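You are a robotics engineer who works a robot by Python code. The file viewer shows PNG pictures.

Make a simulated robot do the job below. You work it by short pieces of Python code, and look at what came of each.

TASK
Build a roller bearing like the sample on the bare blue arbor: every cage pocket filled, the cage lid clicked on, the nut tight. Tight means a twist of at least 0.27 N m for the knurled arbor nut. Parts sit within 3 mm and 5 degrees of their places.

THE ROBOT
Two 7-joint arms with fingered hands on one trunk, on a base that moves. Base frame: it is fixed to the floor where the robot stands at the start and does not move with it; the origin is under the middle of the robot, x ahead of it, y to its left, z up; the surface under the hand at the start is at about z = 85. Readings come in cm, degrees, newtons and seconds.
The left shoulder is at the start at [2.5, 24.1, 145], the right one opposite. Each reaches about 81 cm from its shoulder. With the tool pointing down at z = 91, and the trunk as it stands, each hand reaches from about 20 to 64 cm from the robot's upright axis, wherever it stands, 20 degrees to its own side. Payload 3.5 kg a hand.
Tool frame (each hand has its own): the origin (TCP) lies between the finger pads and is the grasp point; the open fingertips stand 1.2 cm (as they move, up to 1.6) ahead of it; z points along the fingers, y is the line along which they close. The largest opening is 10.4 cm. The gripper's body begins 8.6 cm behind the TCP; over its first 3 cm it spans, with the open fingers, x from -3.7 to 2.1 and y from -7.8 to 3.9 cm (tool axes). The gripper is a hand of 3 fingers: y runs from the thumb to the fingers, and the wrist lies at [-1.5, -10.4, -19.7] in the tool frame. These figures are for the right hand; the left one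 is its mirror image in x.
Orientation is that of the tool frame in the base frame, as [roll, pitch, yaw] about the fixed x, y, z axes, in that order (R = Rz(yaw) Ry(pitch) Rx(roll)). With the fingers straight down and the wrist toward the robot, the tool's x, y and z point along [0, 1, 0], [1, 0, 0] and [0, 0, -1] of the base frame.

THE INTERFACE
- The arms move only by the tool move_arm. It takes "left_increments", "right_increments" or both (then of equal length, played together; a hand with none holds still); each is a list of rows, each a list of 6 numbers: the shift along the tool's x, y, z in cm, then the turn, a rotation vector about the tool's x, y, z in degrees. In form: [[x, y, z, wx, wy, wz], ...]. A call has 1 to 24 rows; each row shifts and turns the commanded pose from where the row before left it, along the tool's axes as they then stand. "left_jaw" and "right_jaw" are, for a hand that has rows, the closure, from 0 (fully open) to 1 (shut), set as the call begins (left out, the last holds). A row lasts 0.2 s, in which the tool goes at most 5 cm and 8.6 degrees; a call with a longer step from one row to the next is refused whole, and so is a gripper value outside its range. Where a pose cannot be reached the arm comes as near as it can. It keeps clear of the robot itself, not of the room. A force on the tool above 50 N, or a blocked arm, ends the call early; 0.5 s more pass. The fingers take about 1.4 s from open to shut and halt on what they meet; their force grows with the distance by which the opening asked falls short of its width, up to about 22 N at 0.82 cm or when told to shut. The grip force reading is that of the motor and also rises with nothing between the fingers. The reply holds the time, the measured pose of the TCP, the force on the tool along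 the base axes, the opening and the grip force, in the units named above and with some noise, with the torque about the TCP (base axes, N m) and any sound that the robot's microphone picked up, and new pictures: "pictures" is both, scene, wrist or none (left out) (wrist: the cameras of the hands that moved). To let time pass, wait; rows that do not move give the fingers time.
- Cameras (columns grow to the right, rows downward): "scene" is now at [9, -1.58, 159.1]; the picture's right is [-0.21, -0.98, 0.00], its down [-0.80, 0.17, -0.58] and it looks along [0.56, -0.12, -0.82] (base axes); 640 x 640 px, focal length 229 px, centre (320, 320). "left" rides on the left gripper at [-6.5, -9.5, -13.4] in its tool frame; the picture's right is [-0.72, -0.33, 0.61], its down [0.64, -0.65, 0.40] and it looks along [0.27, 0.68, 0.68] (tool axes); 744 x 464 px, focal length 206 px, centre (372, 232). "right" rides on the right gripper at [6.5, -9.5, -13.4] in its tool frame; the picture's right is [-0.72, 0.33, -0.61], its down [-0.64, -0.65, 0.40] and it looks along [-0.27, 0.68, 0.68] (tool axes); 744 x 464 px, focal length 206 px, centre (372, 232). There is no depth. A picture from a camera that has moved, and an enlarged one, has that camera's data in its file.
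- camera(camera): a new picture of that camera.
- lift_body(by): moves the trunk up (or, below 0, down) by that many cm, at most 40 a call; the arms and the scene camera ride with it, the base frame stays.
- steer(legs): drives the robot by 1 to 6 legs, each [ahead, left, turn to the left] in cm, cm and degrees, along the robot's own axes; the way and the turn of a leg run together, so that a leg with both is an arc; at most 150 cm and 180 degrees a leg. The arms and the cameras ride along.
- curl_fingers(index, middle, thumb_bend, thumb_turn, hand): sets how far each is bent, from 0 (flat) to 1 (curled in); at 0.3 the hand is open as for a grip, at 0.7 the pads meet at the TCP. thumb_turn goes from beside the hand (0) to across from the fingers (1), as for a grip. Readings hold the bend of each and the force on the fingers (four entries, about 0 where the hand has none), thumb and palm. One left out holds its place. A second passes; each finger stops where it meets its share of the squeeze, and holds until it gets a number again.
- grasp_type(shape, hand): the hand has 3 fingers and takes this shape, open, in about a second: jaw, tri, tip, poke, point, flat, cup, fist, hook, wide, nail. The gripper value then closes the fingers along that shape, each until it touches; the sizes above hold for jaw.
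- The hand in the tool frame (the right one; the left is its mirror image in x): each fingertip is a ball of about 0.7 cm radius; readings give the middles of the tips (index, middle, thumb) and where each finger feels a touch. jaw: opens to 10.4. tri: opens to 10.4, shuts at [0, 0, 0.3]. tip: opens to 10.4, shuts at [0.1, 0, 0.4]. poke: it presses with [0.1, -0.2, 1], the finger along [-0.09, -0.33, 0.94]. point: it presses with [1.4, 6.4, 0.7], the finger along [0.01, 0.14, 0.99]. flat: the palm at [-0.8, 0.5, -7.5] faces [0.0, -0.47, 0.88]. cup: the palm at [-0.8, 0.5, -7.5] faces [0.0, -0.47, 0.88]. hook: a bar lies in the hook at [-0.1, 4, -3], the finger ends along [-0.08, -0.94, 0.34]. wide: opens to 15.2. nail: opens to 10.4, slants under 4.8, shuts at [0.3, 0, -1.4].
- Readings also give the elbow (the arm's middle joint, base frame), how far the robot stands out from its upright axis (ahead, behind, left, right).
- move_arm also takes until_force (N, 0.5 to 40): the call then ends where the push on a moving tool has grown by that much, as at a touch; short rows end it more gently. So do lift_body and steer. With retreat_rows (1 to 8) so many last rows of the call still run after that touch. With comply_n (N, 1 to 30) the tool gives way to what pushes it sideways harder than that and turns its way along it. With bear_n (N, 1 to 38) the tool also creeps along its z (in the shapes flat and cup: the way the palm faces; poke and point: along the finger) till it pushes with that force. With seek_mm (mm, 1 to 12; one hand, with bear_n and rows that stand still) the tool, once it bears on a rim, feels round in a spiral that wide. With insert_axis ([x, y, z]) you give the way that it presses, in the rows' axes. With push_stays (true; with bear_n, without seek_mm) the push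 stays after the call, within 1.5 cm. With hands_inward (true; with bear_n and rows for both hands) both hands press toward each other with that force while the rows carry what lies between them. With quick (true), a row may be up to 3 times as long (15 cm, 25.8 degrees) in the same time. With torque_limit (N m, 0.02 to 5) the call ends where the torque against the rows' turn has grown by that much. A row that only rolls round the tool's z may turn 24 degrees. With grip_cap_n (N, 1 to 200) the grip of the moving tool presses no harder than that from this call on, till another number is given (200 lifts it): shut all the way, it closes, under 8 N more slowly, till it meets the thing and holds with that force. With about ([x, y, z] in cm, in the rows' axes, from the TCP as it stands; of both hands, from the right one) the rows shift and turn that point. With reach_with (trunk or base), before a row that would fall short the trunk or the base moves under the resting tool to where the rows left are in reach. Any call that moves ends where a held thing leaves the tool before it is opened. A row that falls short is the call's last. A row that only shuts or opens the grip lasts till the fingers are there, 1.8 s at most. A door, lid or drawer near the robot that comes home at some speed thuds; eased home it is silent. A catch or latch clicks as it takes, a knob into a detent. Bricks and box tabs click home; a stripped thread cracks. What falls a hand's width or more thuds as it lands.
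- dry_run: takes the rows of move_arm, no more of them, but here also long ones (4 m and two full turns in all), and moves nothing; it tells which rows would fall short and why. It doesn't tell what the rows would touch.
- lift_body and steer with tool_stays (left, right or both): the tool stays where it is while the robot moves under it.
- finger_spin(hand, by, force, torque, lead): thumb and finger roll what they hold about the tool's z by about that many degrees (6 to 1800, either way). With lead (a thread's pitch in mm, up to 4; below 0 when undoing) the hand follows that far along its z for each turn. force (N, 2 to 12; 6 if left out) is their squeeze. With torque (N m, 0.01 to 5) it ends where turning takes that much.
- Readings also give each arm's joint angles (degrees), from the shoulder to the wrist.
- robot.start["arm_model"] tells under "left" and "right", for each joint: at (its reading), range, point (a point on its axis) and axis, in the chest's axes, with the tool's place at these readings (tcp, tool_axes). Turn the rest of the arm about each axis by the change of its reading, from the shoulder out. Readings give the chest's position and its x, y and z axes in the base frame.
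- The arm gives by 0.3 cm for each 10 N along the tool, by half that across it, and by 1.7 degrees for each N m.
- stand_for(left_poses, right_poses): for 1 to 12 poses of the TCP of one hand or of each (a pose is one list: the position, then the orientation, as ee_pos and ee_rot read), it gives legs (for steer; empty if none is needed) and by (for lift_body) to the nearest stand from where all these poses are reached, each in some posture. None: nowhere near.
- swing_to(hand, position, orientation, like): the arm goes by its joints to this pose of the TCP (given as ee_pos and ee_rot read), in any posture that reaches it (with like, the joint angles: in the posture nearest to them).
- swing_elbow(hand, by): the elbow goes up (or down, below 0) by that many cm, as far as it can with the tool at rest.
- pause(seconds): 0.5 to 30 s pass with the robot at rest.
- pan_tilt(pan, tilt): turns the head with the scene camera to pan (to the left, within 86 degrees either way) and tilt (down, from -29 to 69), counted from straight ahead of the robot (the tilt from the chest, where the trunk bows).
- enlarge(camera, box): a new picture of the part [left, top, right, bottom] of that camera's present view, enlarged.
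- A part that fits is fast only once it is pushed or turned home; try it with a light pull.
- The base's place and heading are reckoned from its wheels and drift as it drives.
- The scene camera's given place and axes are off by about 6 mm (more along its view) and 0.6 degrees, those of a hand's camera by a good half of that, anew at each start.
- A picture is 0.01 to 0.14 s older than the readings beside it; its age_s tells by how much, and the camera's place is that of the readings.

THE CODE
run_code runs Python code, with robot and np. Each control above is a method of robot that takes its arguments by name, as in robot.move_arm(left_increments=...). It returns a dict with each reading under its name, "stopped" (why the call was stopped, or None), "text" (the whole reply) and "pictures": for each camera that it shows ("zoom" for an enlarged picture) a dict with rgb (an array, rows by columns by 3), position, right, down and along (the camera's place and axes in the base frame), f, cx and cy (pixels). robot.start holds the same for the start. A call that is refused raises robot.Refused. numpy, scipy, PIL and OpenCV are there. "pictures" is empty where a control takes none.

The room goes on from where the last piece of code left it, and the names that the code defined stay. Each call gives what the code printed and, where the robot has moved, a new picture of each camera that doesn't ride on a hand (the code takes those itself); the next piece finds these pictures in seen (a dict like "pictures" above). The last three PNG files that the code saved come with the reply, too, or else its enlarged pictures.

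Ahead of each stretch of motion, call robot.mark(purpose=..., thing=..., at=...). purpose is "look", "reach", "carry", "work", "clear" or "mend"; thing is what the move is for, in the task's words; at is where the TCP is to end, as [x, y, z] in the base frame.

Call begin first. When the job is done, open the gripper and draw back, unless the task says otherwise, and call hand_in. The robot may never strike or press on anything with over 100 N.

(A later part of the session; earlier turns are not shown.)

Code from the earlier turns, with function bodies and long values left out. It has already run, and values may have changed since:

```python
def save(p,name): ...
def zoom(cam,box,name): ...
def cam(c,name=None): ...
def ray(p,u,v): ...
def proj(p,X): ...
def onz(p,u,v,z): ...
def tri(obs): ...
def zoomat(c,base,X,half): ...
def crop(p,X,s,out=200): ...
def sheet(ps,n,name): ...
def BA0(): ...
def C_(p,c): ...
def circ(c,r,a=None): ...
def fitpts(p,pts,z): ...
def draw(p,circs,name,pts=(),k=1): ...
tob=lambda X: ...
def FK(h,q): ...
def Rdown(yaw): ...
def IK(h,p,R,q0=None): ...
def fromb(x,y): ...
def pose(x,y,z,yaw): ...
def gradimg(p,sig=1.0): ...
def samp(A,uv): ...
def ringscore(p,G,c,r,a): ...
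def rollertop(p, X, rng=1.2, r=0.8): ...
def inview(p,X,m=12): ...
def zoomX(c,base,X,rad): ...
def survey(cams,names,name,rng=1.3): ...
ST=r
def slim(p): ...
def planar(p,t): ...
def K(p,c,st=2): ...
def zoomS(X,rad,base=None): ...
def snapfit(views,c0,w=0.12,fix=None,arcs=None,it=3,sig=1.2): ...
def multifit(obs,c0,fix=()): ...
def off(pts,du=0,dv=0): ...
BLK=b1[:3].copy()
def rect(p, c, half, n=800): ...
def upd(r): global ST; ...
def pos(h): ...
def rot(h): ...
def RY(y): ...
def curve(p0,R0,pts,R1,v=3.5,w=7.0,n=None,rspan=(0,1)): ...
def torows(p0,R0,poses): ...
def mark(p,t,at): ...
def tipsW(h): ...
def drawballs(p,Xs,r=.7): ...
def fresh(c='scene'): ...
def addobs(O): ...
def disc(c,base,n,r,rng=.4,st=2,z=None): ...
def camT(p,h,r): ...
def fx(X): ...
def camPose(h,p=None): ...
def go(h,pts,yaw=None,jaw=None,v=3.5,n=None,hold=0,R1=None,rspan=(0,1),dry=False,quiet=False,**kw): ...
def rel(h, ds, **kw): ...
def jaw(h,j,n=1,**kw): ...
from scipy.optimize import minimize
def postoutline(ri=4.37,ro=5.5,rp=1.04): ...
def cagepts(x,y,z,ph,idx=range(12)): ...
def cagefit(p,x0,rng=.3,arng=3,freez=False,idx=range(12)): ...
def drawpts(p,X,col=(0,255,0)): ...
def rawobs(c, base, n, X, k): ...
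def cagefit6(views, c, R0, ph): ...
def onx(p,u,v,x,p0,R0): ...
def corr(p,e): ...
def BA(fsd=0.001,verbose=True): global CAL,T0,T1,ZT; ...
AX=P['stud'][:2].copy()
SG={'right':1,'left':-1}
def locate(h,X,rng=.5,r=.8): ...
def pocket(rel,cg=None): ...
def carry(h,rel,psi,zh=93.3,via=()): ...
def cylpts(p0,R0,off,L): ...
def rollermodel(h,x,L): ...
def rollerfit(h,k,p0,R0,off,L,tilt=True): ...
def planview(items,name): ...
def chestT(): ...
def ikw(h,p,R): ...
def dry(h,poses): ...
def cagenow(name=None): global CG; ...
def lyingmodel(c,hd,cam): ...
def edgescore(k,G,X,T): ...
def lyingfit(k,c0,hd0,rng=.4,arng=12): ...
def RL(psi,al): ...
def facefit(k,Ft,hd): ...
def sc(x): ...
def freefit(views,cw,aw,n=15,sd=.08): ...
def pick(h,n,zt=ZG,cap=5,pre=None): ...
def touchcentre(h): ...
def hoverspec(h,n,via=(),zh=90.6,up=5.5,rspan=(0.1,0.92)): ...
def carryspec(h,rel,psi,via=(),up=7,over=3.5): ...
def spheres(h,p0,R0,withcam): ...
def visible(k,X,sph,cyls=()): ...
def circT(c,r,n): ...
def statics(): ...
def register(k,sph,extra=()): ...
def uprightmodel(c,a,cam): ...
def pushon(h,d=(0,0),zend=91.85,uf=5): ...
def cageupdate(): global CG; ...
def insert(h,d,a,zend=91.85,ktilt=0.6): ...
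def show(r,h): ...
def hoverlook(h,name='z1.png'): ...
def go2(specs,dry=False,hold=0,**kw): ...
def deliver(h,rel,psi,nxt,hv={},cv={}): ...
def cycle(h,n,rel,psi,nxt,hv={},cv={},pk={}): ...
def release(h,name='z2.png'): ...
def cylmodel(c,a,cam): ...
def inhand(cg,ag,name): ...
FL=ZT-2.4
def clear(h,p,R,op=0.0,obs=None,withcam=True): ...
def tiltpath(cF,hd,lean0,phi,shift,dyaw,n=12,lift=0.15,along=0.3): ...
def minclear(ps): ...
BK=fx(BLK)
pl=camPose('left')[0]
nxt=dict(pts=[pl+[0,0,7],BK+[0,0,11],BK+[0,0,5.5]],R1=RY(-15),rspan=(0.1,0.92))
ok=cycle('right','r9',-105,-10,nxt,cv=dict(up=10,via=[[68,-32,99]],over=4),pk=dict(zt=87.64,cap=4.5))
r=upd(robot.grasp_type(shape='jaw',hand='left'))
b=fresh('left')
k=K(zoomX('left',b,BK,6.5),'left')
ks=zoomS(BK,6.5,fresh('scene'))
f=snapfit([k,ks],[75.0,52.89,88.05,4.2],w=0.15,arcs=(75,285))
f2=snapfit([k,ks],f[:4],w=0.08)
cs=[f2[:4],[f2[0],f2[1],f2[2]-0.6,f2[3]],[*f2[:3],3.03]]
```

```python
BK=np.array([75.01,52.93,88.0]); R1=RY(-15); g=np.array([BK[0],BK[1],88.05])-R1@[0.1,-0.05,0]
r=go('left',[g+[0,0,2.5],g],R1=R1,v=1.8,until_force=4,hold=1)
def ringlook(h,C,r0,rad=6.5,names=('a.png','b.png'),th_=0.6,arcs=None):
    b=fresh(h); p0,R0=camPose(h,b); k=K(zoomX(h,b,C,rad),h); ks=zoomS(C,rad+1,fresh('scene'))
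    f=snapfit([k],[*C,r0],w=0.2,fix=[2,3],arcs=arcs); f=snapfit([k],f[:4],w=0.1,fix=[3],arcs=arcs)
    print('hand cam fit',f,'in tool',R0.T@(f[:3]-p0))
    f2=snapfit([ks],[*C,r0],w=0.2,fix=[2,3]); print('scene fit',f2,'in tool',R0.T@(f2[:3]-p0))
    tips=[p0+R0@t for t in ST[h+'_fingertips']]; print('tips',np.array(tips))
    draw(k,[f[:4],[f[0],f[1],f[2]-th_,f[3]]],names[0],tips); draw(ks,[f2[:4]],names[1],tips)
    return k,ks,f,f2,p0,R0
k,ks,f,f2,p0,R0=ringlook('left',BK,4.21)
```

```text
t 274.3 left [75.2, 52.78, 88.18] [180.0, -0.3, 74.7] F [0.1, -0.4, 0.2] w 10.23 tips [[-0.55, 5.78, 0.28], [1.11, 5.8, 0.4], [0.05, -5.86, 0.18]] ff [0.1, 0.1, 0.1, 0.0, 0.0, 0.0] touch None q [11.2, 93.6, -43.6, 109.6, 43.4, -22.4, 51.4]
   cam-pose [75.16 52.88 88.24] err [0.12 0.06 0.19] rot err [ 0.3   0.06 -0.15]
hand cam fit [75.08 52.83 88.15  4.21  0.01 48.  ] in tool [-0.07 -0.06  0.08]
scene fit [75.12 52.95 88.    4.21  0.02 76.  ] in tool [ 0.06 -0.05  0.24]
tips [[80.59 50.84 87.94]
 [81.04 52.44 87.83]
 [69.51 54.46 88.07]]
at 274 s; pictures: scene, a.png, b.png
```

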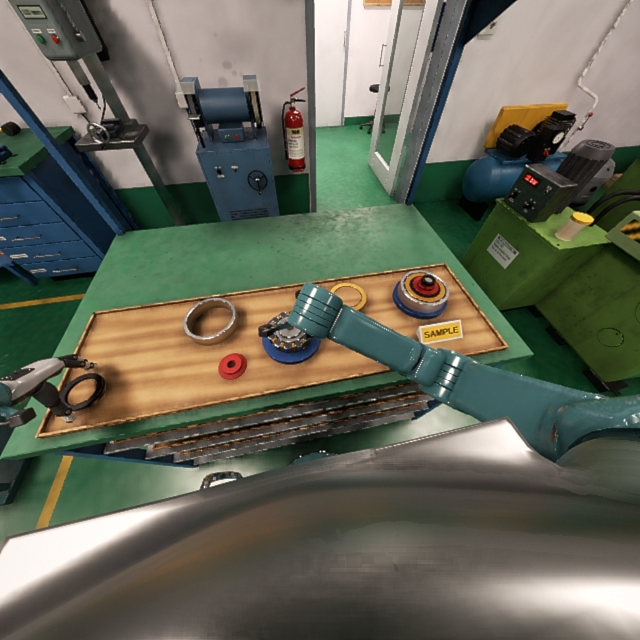

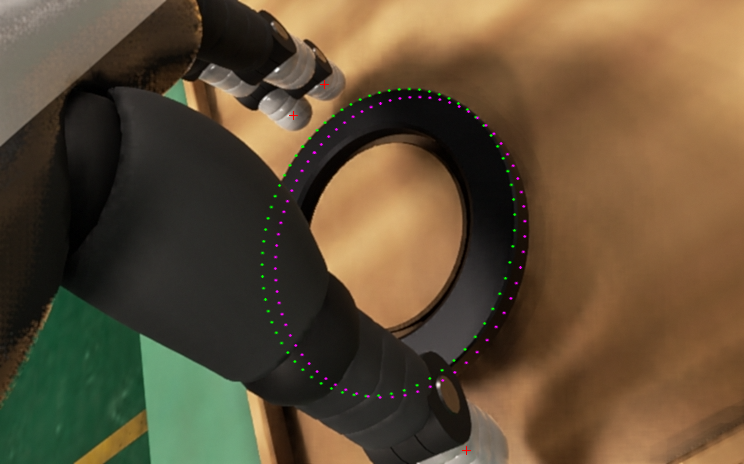

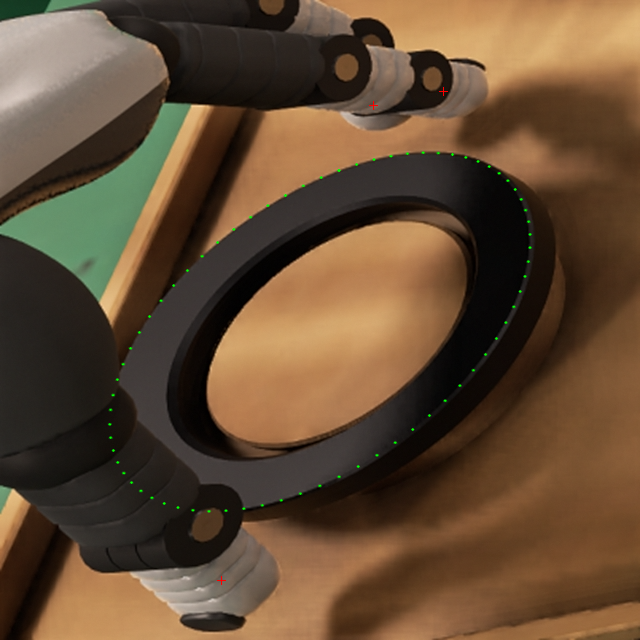

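```python
r=upd(robot.move_arm(left_increments=[[-0.07,0,0.15,0,0,0]],left_jaw=1.0,grip_cap_n=9))
r=jaw('left',1.0,n=2,grip_cap_n=9)
ff=r['left_finger forces']
if ff[0]+ff[1]>4 and ff[4]>4 and min(ff[0],ff[1])>0.8:
    mark('carry','black ring',[*AX,91.6])
    r=rel('left',[[0,0,.3],[0,0,.6],[0,0,.8]])
    p0,R0=camPose('left'); k,ks,f,f2,p0,R0=ringlook('left',p0+R0@[0.1,-.05,0.05],4.21)
```

```text
t 275.9 left [75.12, 52.8, 88.02] [-179.8, -0.2, 74.9] F [-1.0, -0.5, 0.3] w 8.4 tips [[-0.59, 4.56, 0.4], [1.06, 4.51, 0.38], [0.05, -5.08, 0.38]] ff [3.7, 1.6, 0.0, 0.0, 5.9, 0.0] touch [[-0.5, 3.99, 0.39], [0.97, 3.85, 0.34], [-0.02, -4.54, 0.02]] q [11.2, 93.4, -43.8, 109.7, 42.8, -22.5, 51.9]
t 277.0 left [75.12, 52.68, 89.66] [-179.8, -0.3, 74.9] F [0.3, 1.0, -0.4] w 7.88 tips [[-0.71, 3.87, 0.4], [1.04, 4.12, 0.37], [-0.08, -4.25, 0.51]] ff [0.0, 0.0, 0.1, 0.1, 0.6, 0.0] touch [None, None, [0.06, -3.84, 1.19]] q [11.6, 96.1, -43.1, 111.7, 45.3, -22.8, 51.6]
   cam-pose [74.99 52.82 89.63]
hand cam fit [74.77 52.96 89.65  4.21  0.02 18.  ] in tool [ 0.07 -0.25 -0.07]
scene fit [74.89 52.99 89.57  4.21  0.03 37.  ] in tool [ 0.13 -0.15  0.02]
tips [[78.55 51.13 89.18]
 [79.25 52.75 89.22]
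 [70.87 53.85 89.08]]
at 278 s; pictures: scene, a.png, b.png
```

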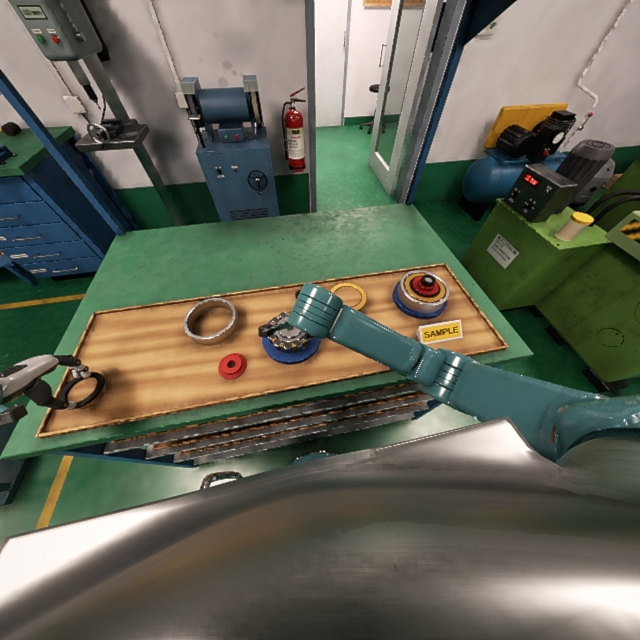

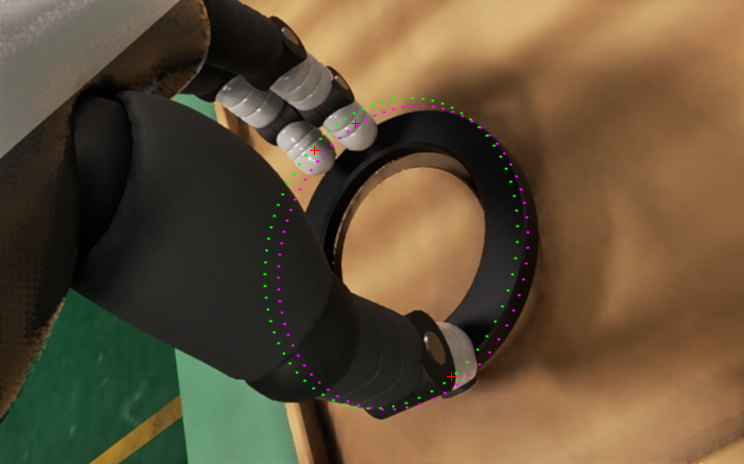

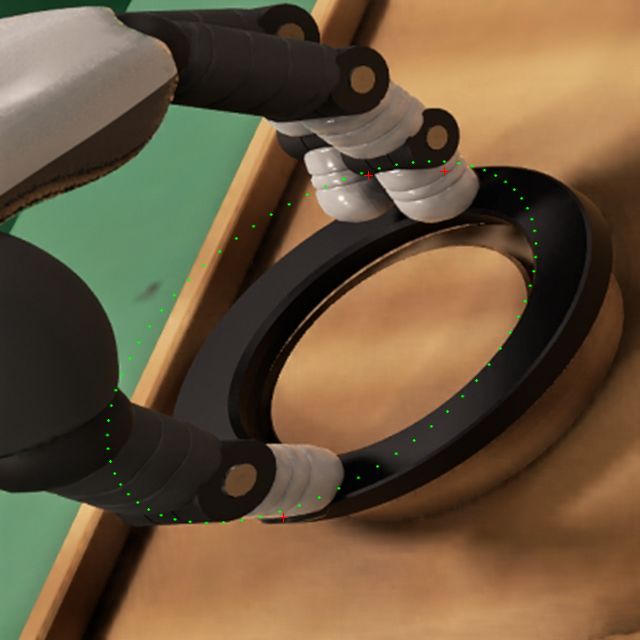

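```python
kprev,ksprev=k,ks
b=fresh('left'); p0,R0=camPose('left',b); k=K(zoomX('left',b,BK,6.5),'left'); ks=zoomS(BK,7.5,fresh('scene'))
f=snapfit([k,ks],[*BK,4.21],w=0.3,fix=[3]); print(f,p0)
draw(k,[f[:4]],'a.png'); draw(ks,[f[:4],[*BK,4.21]],'b.png')
print(robot.camera(camera='left')['text'][:1200])
```

```text
[ 75.1   52.89  88.21   4.21   0.04 115.  ] [75.06 52.88 89.57]
taken
at 280 s; pictures: a.png, b.png
```

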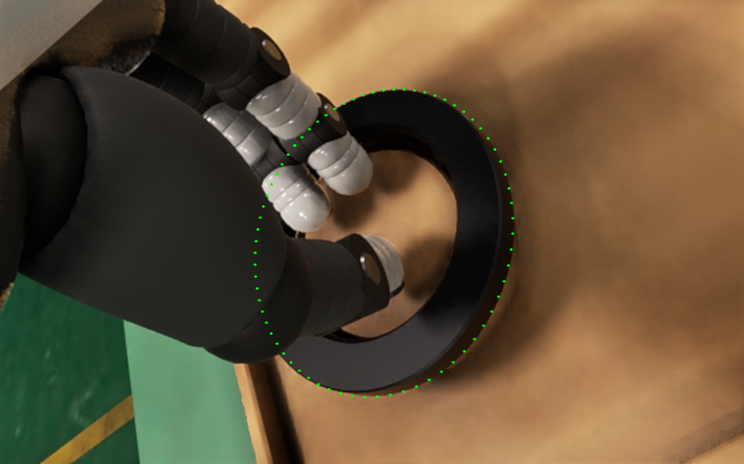

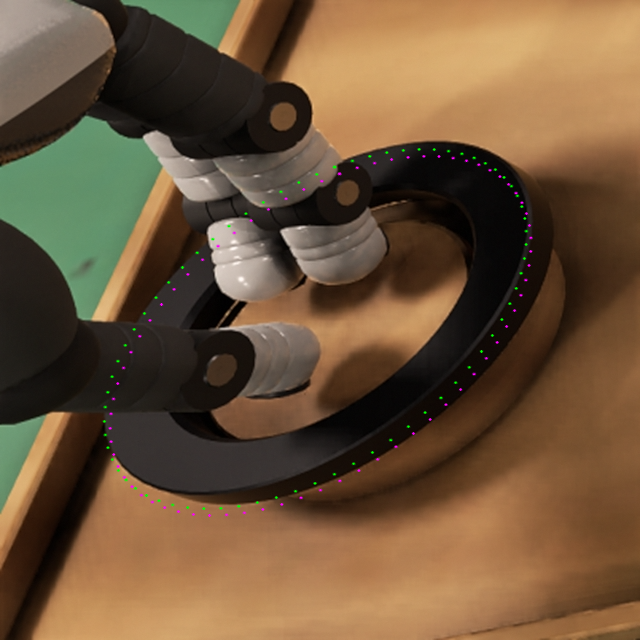

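```python
mark('mend','black ring',[BK[0],BK[1],87.85])
r=jaw('left',0.0,n=2)
def tcirc(x,r,a):
    n=np.array([x[3],x[4],1.]); n/=np.linalg.norm(n); u=np.cross([0,1,0],n); u/=np.linalg.norm(u); v=np.cross(n,u)
    return np.asarray(x[:3])+r*(np.cos(a)[:,None]*u+np.sin(a)[:,None]*v),-np.sin(a)[:,None]*u+np.cos(a)[:,None]*v,n
def ringmodel(x,cam,ro,ri,h,n=72):
    a=np.linspace(0,2*np.pi,n,endpoint=False); X,T,nn=tcirc(x,ro,a); out=X-x[:3]
    far=((cam-X)*out).sum(1)<0
    Xs=[X[far],X[~far],X[~far]-h*nn]; Ts=[T[far],T[~far],T[~far]]
    Xi,Ti,_=tcirc(x,ri,a); fi=((cam-Xi)*(Xi-x[:3])).sum(1)>0
    Xs.append(Xi[fi]); Ts.append(Ti[fi])
    return np.concatenate(Xs),np.concatenate(Ts)
def ringfit(views,x0,ro,ri,h,sd=(.2,.2,.15,.02,.02),N=20,sph=None,prior=0.02):
    Gs=[gradimg(p,1.5) for p in views]; x0=np.array(x0,float); sd=np.array(sd)
    oks=[visible(p,ringmodel(x0,p['position'],ro,ri,h)[0],s) if s is not None else None for p,s in zip(views,sph or [None]*len(views))]
    a=np.linspace(0,2*np.pi,72,endpoint=False)
    sel=[]
    for p in views:
        X,T,nn=tcirc(x0,ro,a); far=((p['position']-X)*(X-x0[:3])).sum(1)<0; sel.append(far)
    def mod(x,far):
        X,T,nn=tcirc(x,ro,a); Xi,Ti,_=tcirc(x,ri,a)
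        return np.concatenate([X[far],X[~far],X[~far]-h*nn,Xi[~far]]),np.concatenate([T[far],T[~far],T[~far],Ti[~far]])
    oks=[visible(p,mod(x0,far)[0],s) if s is not None else np.ones(len(mod(x0,far)[0]),bool) for p,s,far in zip(views,sph or [None]*len(views),sel)]
    def sc(z):
        x=x0+z*sd; t=0
        for p,G,far,ok in zip(views,Gs,sel,oks):
            if ok.sum()>8: X,T=mod(x,far); t+=edgescore(p,G,X[ok],T[ok])*ok.sum()/100
        return t-prior*(z**2).sum()
    rs=np.random.RandomState(1); best=None
    for i in range(N):
        z0=rs.randn(5)*(0.8 if i else 0); s=minimize(lambda z:-sc(z),z0,method='Nelder-Mead',options=dict(initial_simplex=z0+np.r_[np.zeros((1,5)),np.eye(5)*.4],xatol=1e-2,fatol=1e-3))
        if best is None or s.fun<best.fun: best=s
    x=x0+best.x*sd
    return x,-best.fun,[drawpts(p,mod(x,far)[0][ok]) for p,far,ok in zip(views,sel,oks)]
def handsph(h,p0,R0,withcam):
    t=np.array(ST[h+'_fingertips']); C=[];Rr=[]
    base=[np.array([0.6*SG[h],3,-7.5]),np.array([-1.1*SG[h],3,-7.5]),np.array([-0.3*SG[h],-3.4,-6.8])]
    for i in range(3):
        for s in np.linspace(0,1,12):
            C.append(p0+R0@(t[i]*(1-s)+base[i]*s)); Rr.append(0.95+(0.5 if i<2 else 1.6)*s)
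    C2,R2=spheres(h,p0,R0,withcam)
    return np.concatenate([C,C2[56:]]),np.concatenate([Rr,R2[56:]])
b=fresh('left'); p0,R0=camPose('left',b); k=K(zoomX('left',b,BK,6.5),'left'); ks=zoomS(BK,7.5,fresh('scene'))
x,s,ims=ringfit([k,ks],[*BK+[.15,0,.1],0.02,0],4.22,3.1,0.6,sph=[handsph('left',p0,R0,False),handsph('left',p0,R0,True)]); print(x,s,p0)
save(ims[0],'a.png'); save(ims[1],'b.png')
```

```text
t 285.3 left [75.19, 52.64, 89.65] [-179.8, -0.2, 74.9] F [-0.2, 0.3, -0.5] w 10.03 tips [[-0.59, 5.58, 0.34], [1.08, 5.91, 0.38], [-0.03, -5.89, 0.14]] ff [0.1, 0.0, 0.0, 0.1, 0.0, 0.2] touch None q [11.6, 96.0, -43.1, 111.6, 45.3, -22.8, 51.4]
[75.38 52.98 87.97  0.   -0.  ] 6.801923347990041 [75.06 52.88 89.57]
at 285 s; pictures: scene, a.png, b.png
```

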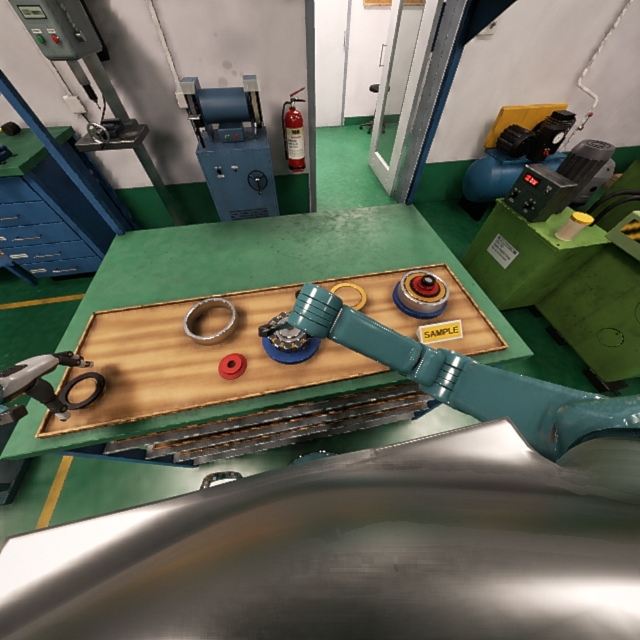

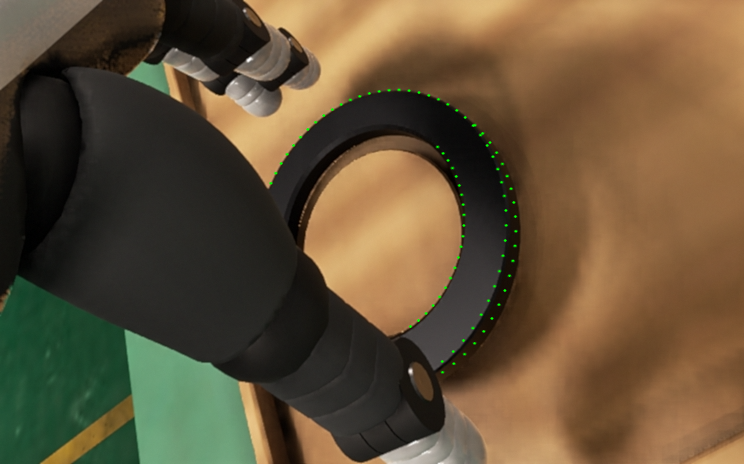

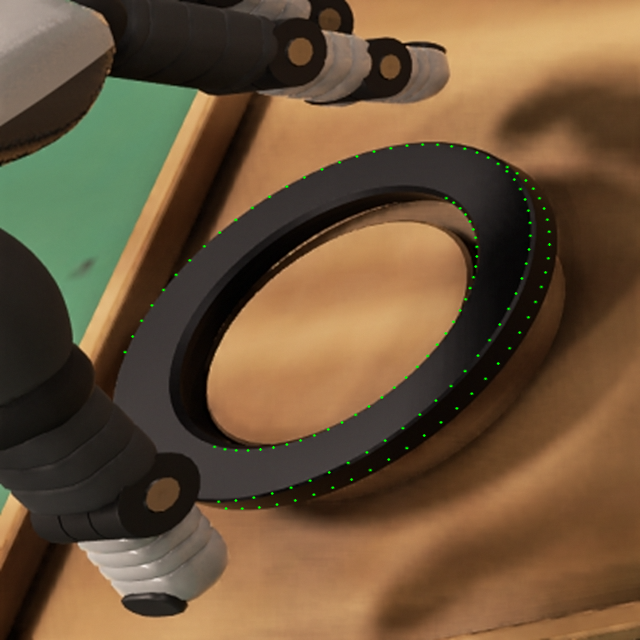

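```python
BK=x[:3].copy(); R1=RY(-15); g=np.array([BK[0],BK[1],87.65])-R1@[0.1,-0.15,0]
r=go('left',[g+[0,0,1.0],g],R1=R1,v=1.2,until_force=4)
r=jaw('left',1.0,n=4,grip_cap_n=14)
b=fresh('left'); p0,R0=camPose('left',b); k=K(zoomX('left',b,BK,6.5),'left'); Sb=fresh('scene'); ks=zoomS(BK,7.5,Sb)
x,s,ims=ringfit([k,ks],[*BK,0.0,0],4.22,3.1,0.6,sph=[handsph('left',p0,R0,False),handsph('left',p0,R0,True)],N=8); print(x,s,p0,R0.T@(x[:3]-p0))
tips=np.array(r['left_fingertips']); tw=[p0+R0@t for t in tips]
kt=K(zoomX('left',b,tw[2],3),'left'); kf=K(zoomX('left',b,(tw[0]+tw[1])/2,3),'left'); kst=zoomS(tw[2]+[0,0,.7],3,Sb); ksf=zoomS((tw[0]+tw[1])/2+[0,0,.7],3,Sb)
sheet([draw(kt,[],None,tw),draw(kf,[],None,tw)],2,'a.png'); sheet([draw(kst,[],None,tw),draw(ksf,[],None,tw)],2,'b.png')
```

```text
t 286.5 left [75.7, 52.6, 87.65] [-179.8, -0.2, 74.9] F [-0.1, -0.5, 0.1] w 10.03 tips [[-0.62, 5.68, 0.34], [1.08, 5.91, 0.38], [-0.03, -5.89, 0.14]] ff [0.0, 0.0, 0.0, 0.0, 0.0, 0.0] touch None q [11.2, 91.5, -42.5, 108.4, 44.7, -23.6, 48.9]
   cam-pose [75.64 52.67 87.7 ] err [ 0.14 -0.18  0.05] rot err [ 0.29  0.12 -0.08]
t 288.2 left [75.64, 52.54, 87.57] [-179.7, -0.2, 74.9] F [-2.3, 0.7, 0.2] w 9.0 tips [[-0.49, 4.9, 0.57], [1.1, 4.4, 0.43], [0.05, -5.32, 0.33]] ff [0.5, 3.0, 0.0, 0.0, 6.0, 0.0] touch [None, [1.01, 3.86, 0.24], [0.07, -4.54, -0.4]] q [11.1, 91.6, -42.5, 108.5, 44.6, -23.7, 49.0]
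[75.36 52.87 88.06  0.    0.01] 4.4575594846997815 [75.59 52.66 87.66] [ 0.15 -0.27 -0.4 ]
at 288 s; pictures: scene, a.png, b.png
```

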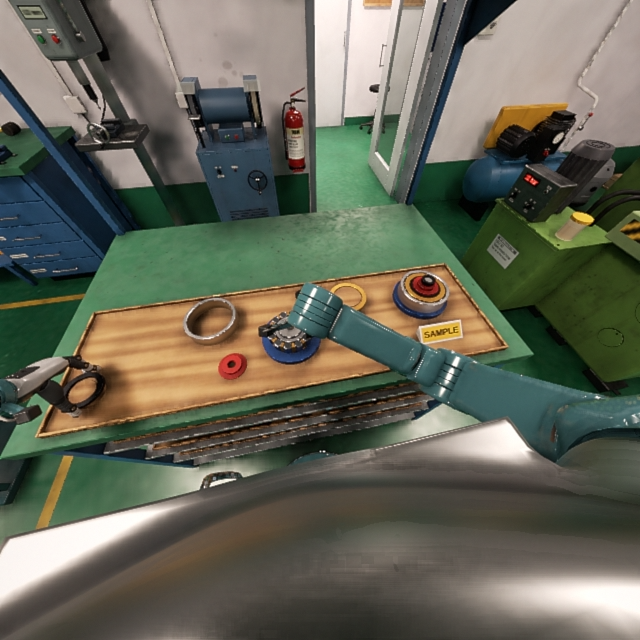

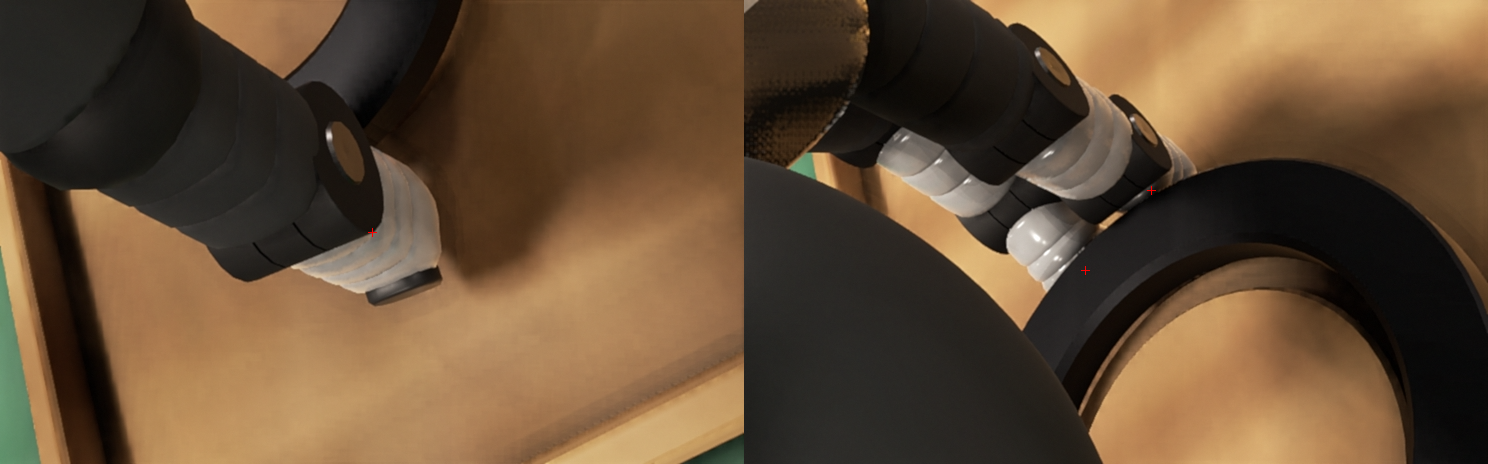

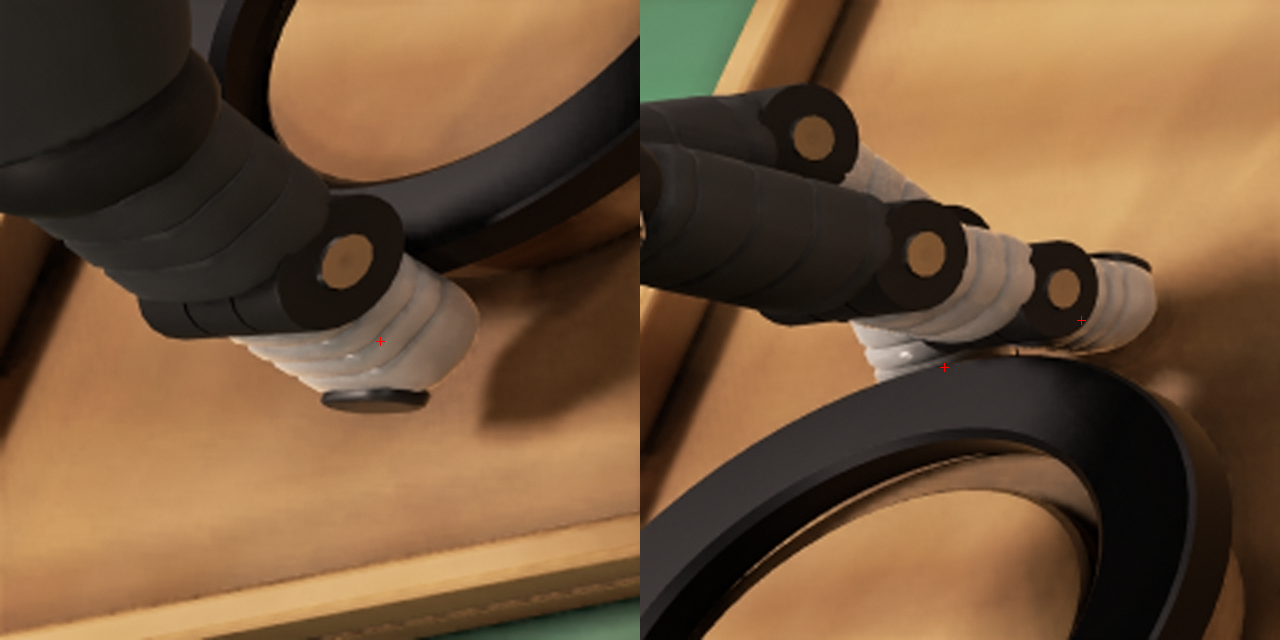

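```python
for nm,obs in (('thumb IP',[(kt,(345,150)),(kst,(347,260))]),('index DIP',[(kf,(399,129)),(ksf,(424,288))]),('index PIP',[(kf,(309,65)),(ksf,(286,254))])):
    A=np.zeros((3,3));B=np.zeros(3);ds=[]
    for p,(u,v) in obs:
        d=p['along']+p['right']*(u-p['cx'])/p['f']+p['down']*(v-p['cy'])/p['f']; d/=np.linalg.norm(d); M=np.eye(3)-np.outer(d,d); A+=M; B+=M@p['position']; ds.append((M,p['position']))
    X=np.linalg.solve(A,B); print(nm,R0.T@(X-p0),[round(np.linalg.norm(M@(X-c)),2) for M,c in ds])
print(tips,r['left_bend'])
# riser radius
for rr in (3.6,3.8,4.0,4.2): print(snapfit([ks],[75.13,52.95,FL,rr],w=0.15,fix=[0,1,2],arcs=(-60,60)))
draw(ks,[[75.13,52.95,FL,3.8],[75.13,52.95,FL,4.0]],'a.png')
```

```text
thumb IP [-1.   -4.97 -1.68] [np.float64(0.02), np.float64(0.02)]
index DIP [-1.39  4.59 -0.86] [np.float64(0.01), np.float64(0.01)]
index PIP [-1.67  3.93 -3.4 ] [np.float64(0.0), np.float64(0.0)]
[[-0.49  4.9   0.57]
 [ 1.1   4.4   0.43]
 [ 0.05 -5.32  0.33]] [0.35, 0.42, 0.34, 0.98]
[75.13 52.95 85.69  3.58  0.03 18.  ]
[75.13 52.95 85.69  3.8   0.03 22.  ]
[75.13 52.95 85.69  3.96  0.02 19.  ]
[75.13 52.95 85.69  4.08  0.02 13.  ]
at 288 s; pictures: a.png
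```

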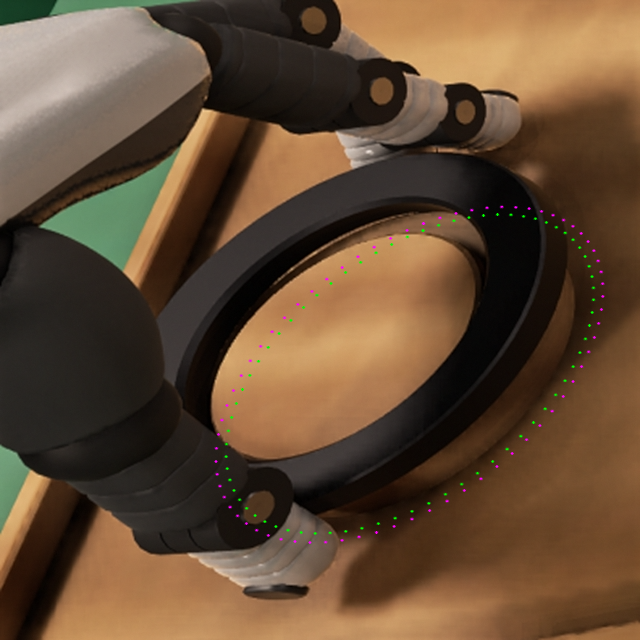

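```python
def onx(p,u,v,x):
    d=ray(p,u,v); o=R0.T@(p['position']-p0); d=R0.T@d; return o+d*(x-o[0])/d[0]
print('middle PIP',onx(ksf,174,137,0.05),onx(ksf,174,137,0.25),'index PIP',onx(ksf,286,254,-1.67))
km=K(zoomX('left',b,p0+R0@[1.1,4.3,-1],2.2),'left')
lines=[]
for ang in (-15,0,15):
    lines+= [p0+R0@(tips[1]+s*np.array([0,np.sin(np.radians(ang)),-np.cos(np.radians(ang))])) for s in (0.8,1.6)]
draw(km,[],'a.png',lines+[tw[1]],k=1.5)
ksm=zoomS(p0+R0@[1.1,4.3,-1],2.5,Sb); draw(ksm,[],'b.png',lines+[tw[1]])
import os,glob; print(sorted(glob.glob('*.png')))
```

```text
middle PIP [ 0.05  5.87 -3.91] [ 0.25  6.01 -3.71] index PIP [-1.67  3.92 -3.4 ]
['a.png', 'b.png', 'c.png', 'l.png', 'r.png', 'z1.png', 'z2.png', 'z3.png']
at 288 s; pictures: a.png, b.png
```

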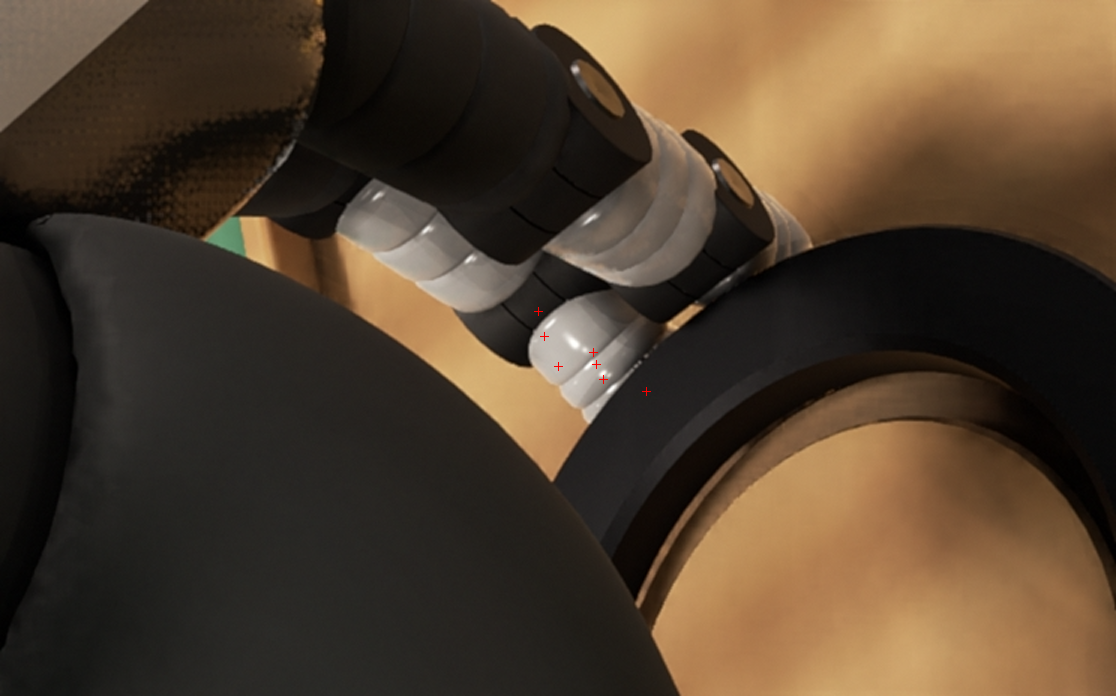

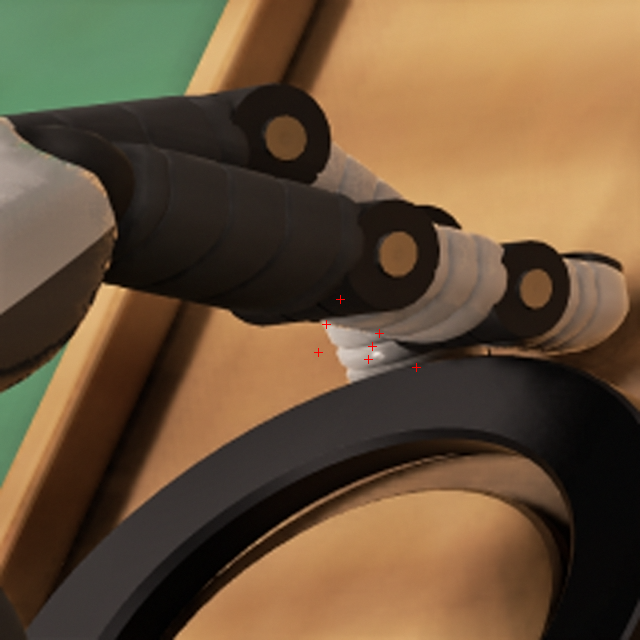

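```python
r=upd(robot.curl_fingers(index=0.1,middle=0.19,hand='left')); show(r,'left'); print(r['left_bend'])
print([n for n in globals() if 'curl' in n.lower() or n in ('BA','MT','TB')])
```

```text
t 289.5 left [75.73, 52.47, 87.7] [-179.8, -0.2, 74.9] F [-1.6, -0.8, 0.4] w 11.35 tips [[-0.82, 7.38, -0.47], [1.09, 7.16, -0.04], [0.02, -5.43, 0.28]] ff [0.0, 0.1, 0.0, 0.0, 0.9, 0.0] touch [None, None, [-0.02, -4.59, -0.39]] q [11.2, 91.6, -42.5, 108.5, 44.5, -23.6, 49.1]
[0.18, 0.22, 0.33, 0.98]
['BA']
at 290 s; pictures: scene
```

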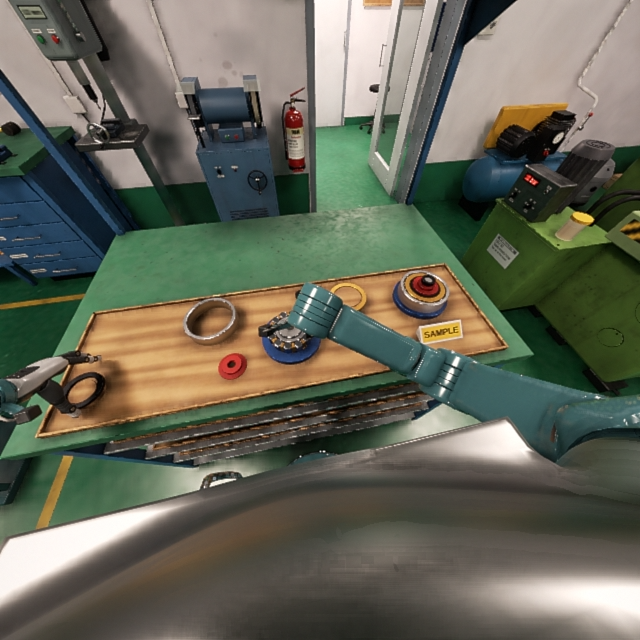

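```python
r=upd(robot.move_arm(left_increments=[[-0.15,-0.6,-0.12,0.5,0,0],[-0.18,-0.7,-0.15,0.6,0,0],[-0.07,-0.27,-0.06,0.2,0,0]])); show(r,'left')
b=fresh('left'); p0,R0=camPose('left',b); k=K(zoomX('left',b,BK,7),'left'); ks=zoomS(BK,7.5,fresh('scene'))
x,s,ims=ringfit([k,ks],[*BK,0.0,0],4.22,3.1,0.6,sph=[handsph('left',p0,R0,False),handsph('left',p0,R0,True)],N=8); print(x,s,p0,R0.T@(x[:3]-p0),r['left_bend'])
save(ims[0],'a.png')
```

```text
t 290.6 left [74.15, 52.54, 87.9] [-178.8, -0.2, 74.7] F [-0.9, -0.1, -0.1] w 12.31 tips [[-0.87, 8.34, -1.22], [1.05, 7.83, -0.08], [0.09, -5.36, 0.27]] ff [0.0, 0.0, 0.1, 0.0, 0.0, 0.0] touch None q [10.5, 94.7, -44.1, 111.5, 42.2, -23.0, 53.5]
[75.52 53.01 87.86 -0.    0.01] 6.691113337997185 [74.03 52.84 88.03] [0.56 1.39 0.14] [0.1, 0.19, 0.33, 1.0]
at 291 s; pictures: scene, a.png
```

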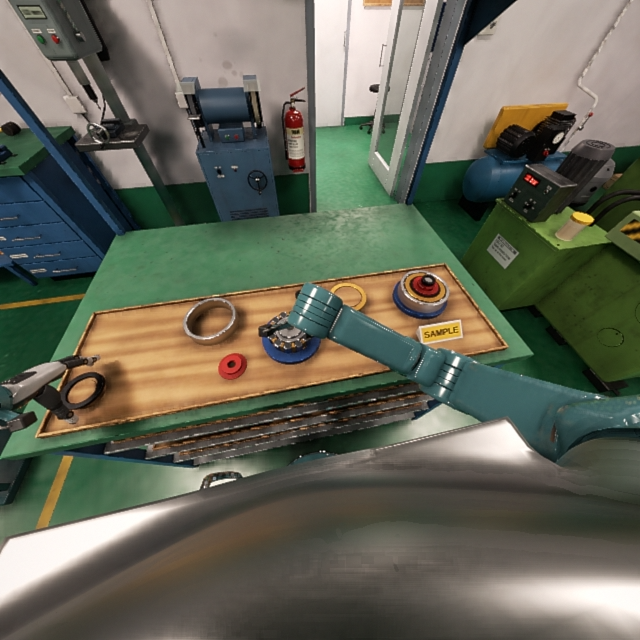

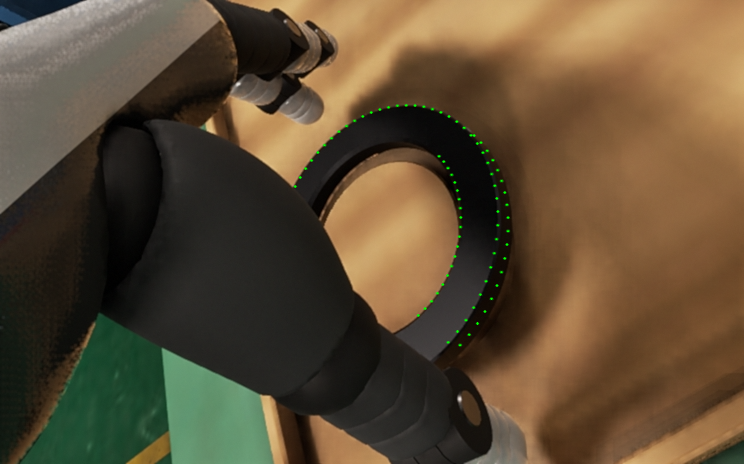

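```python
r=upd(robot.curl_fingers(middle=0.34,thumb_bend=0.55,hand='left')); show(r,'left'); print(r['left_bend'])
if min(r['left_finger forces'][1],r['left_finger forces'][4])<3:
    r=upd(robot.pause(seconds=0.7)); show(r,'left'); print(r['left_bend'])
```

```text
t 291.9 left [74.16, 52.54, 87.89] [-178.8, -0.2, 74.7] F [0.4, -0.7, -0.4] w 11.86 tips [[-0.94, 8.32, -1.08], [1.13, 5.82, 0.49], [-0.13, -4.85, 0.39]] ff [0.0, 0.5, 0.0, 0.0, 0.0, 0.0] touch [None, [1.01, 5.09, 0.51], None] q [10.5, 94.7, -44.1, 111.5, 42.2, -23.0, 53.5]
[0.1, 0.31, 0.33, 0.98]
t 292.6 left [74.16, 52.54, 87.88] [-178.8, -0.2, 74.7] F [0.6, 0.1, -0.1] w 11.29 tips [[-0.94, 8.32, -1.08], [1.11, 5.7, 0.54], [-0.18, -4.34, 0.38]] ff [0.1, 0.6, 0.1, 0.0, 0.0, 0.0] touch [None, [0.98, 5.15, 0.59], None] q [10.5, 94.7, -44.1, 111.5, 42.2, -23.0, 53.5]
[0.1, 0.32, 0.36, 0.97]
at 293 s; pictures: scene
```

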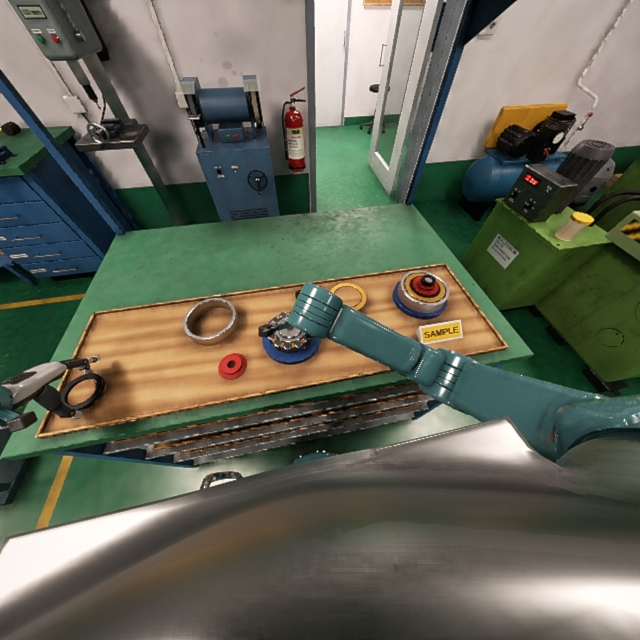

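```python
r=upd(robot.pause(seconds=0.8)); show(r,'left'); print(r['left_bend'])
b=fresh('left'); p0,R0=camPose('left',b); k=K(zoomX('left',b,BK,7),'left'); ks=zoomS(BK,7.5,fresh('scene'))
x,s,ims=ringfit([k,ks],[*BK+[-.4,0.1,0],0.0,0],4.22,3.1,0.6,sph=[handsph('left',p0,R0,False),handsph('left',p0,R0,True)],N=8); print(x,s,p0,R0.T@(x[:3]-p0),r['left_bend'])
save(ims[0],'a.png'); save(ims[1],'b.png')
```

```text
t 293.4 left [74.13, 52.55, 87.88] [-178.8, -0.2, 74.7] F [0.0, 1.3, -0.3] w 10.59 tips [[-0.94, 8.32, -1.08], [1.1, 5.84, 0.38], [-0.51, -3.62, 0.4]] ff [0.1, 2.7, 0.0, 0.0, 3.0, 0.0] touch [None, [1.03, 5.4, 0.46], [-0.42, -2.95, 0.43]] q [10.5, 94.7, -44.1, 111.5, 42.1, -23.0, 53.6]
[0.1, 0.3, 0.45, 0.96]
[75.43 52.91 87.87 -0.    0.01] 4.877423685225772 [74.02 52.85 88.02] [0.43 1.35 0.12] [0.1, 0.3, 0.45, 0.96]
at 293 s; pictures: scene, a.png, b.png
```

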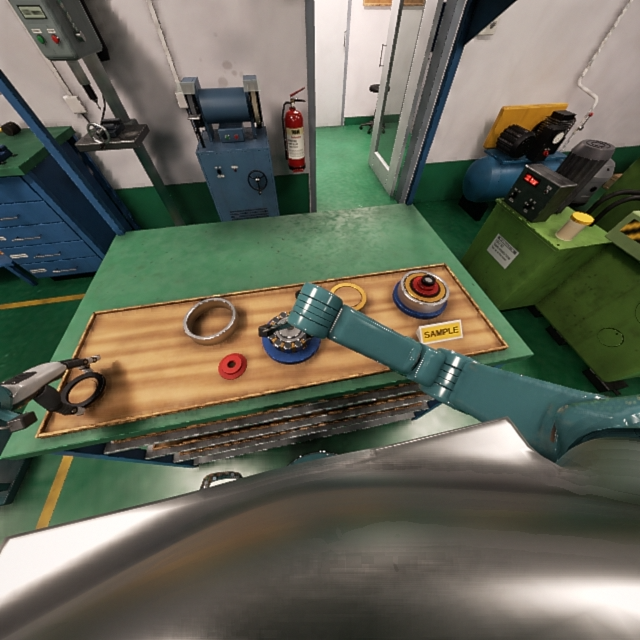

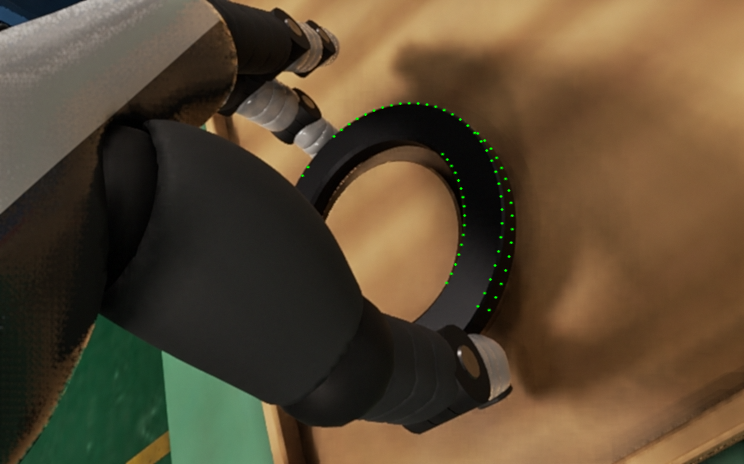

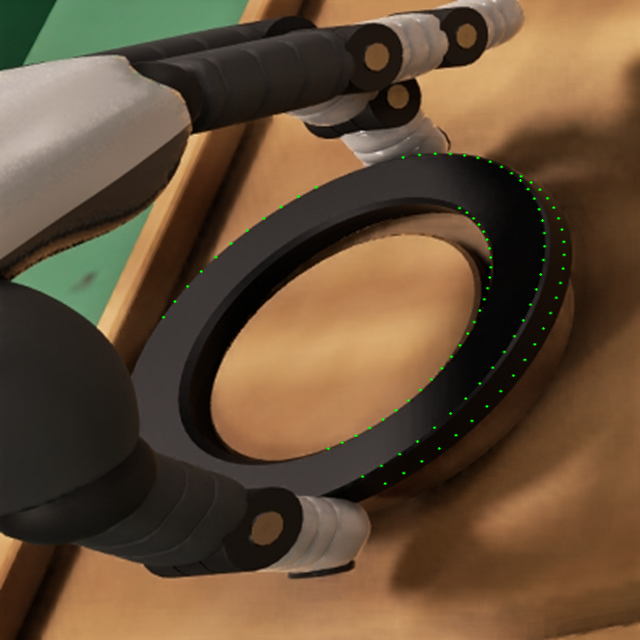

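```python
r=upd(robot.pause(seconds=0.6)); show(r,'left'); print(r['left_bend'])
mark('carry','black ring',[*AX,91.8])
r=rel('left',[[0,0,.15],[0,0,.25],[0,0,.25],[0,0,0],[0,0,0]])
def inring(h,c_tool,ro,ri,hh,rad=7,N=8,names=('a.png','b.png'),sd=(.2,.2,.15,.03,.03)):
    b=fresh(h); p0,R0=camPose(h,b); C=p0+R0@np.asarray(c_tool,float); k=K(zoomX(h,b,C,rad),h); ks=zoomS(C,rad+.5,fresh('scene'))
    x,s,ims=ringfit([k,ks],[*C,0.0,0],ro,ri,hh,sph=[handsph(h,p0,R0,False),handsph(h,p0,R0,True)],N=N,sd=sd)
    print('ring',x[:3],'tilt deg',np.degrees(x[3:]),round(s,2),'tool',R0.T@(x[:3]-p0),'TCP',p0)
    save(ims[0],names[0]); save(ims[1],names[1]); return x,p0,R0,k,ks
x,p0,R0,k,ks=inring('left',[0.4,1.3,0.1],4.22,3.1,0.6)
```

```text
t 294.0 left [74.06, 52.61, 88.03] [-178.7, -0.2, 74.7] F [-1.0, 2.1, 0.3] w 10.43 tips [[-0.94, 8.32, -1.08], [1.07, 5.98, 0.45], [-0.52, -3.45, 0.44]] ff [0.1, 3.1, 0.0, 0.0, 5.1, 0.0] touch [None, [1.1, 5.48, 0.43], [-0.37, -2.91, 0.46]] q [10.5, 94.8, -44.1, 111.6, 42.4, -23.1, 53.5]
[0.1, 0.3, 0.55, 0.96]
t 295.1 left [74.06, 52.72, 88.62] [-178.7, -0.2, 74.7] F [-2.8, 0.8, -2.6] w 10.44 tips [[-0.95, 8.41, -1.23], [1.07, 5.98, 0.45], [-0.61, -3.4, 0.48]] ff [0.1, 2.8, 0.0, 0.0, 5.2, 0.0] touch [None, [1.13, 5.53, 0.3], [-0.52, -2.87, 0.52]] q [10.6, 95.9, -44.1, 112.2, 42.8, -22.8, 53.8]
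   cam-pose [74.02 52.86 88.55]
ring [75.41 52.88 88.36] tilt deg [0.19 6.62] 5.33 tool [0.38 1.34 0.16] TCP [74.02 52.86 88.55]
at 295 s; pictures: scene, a.png, b.png
```

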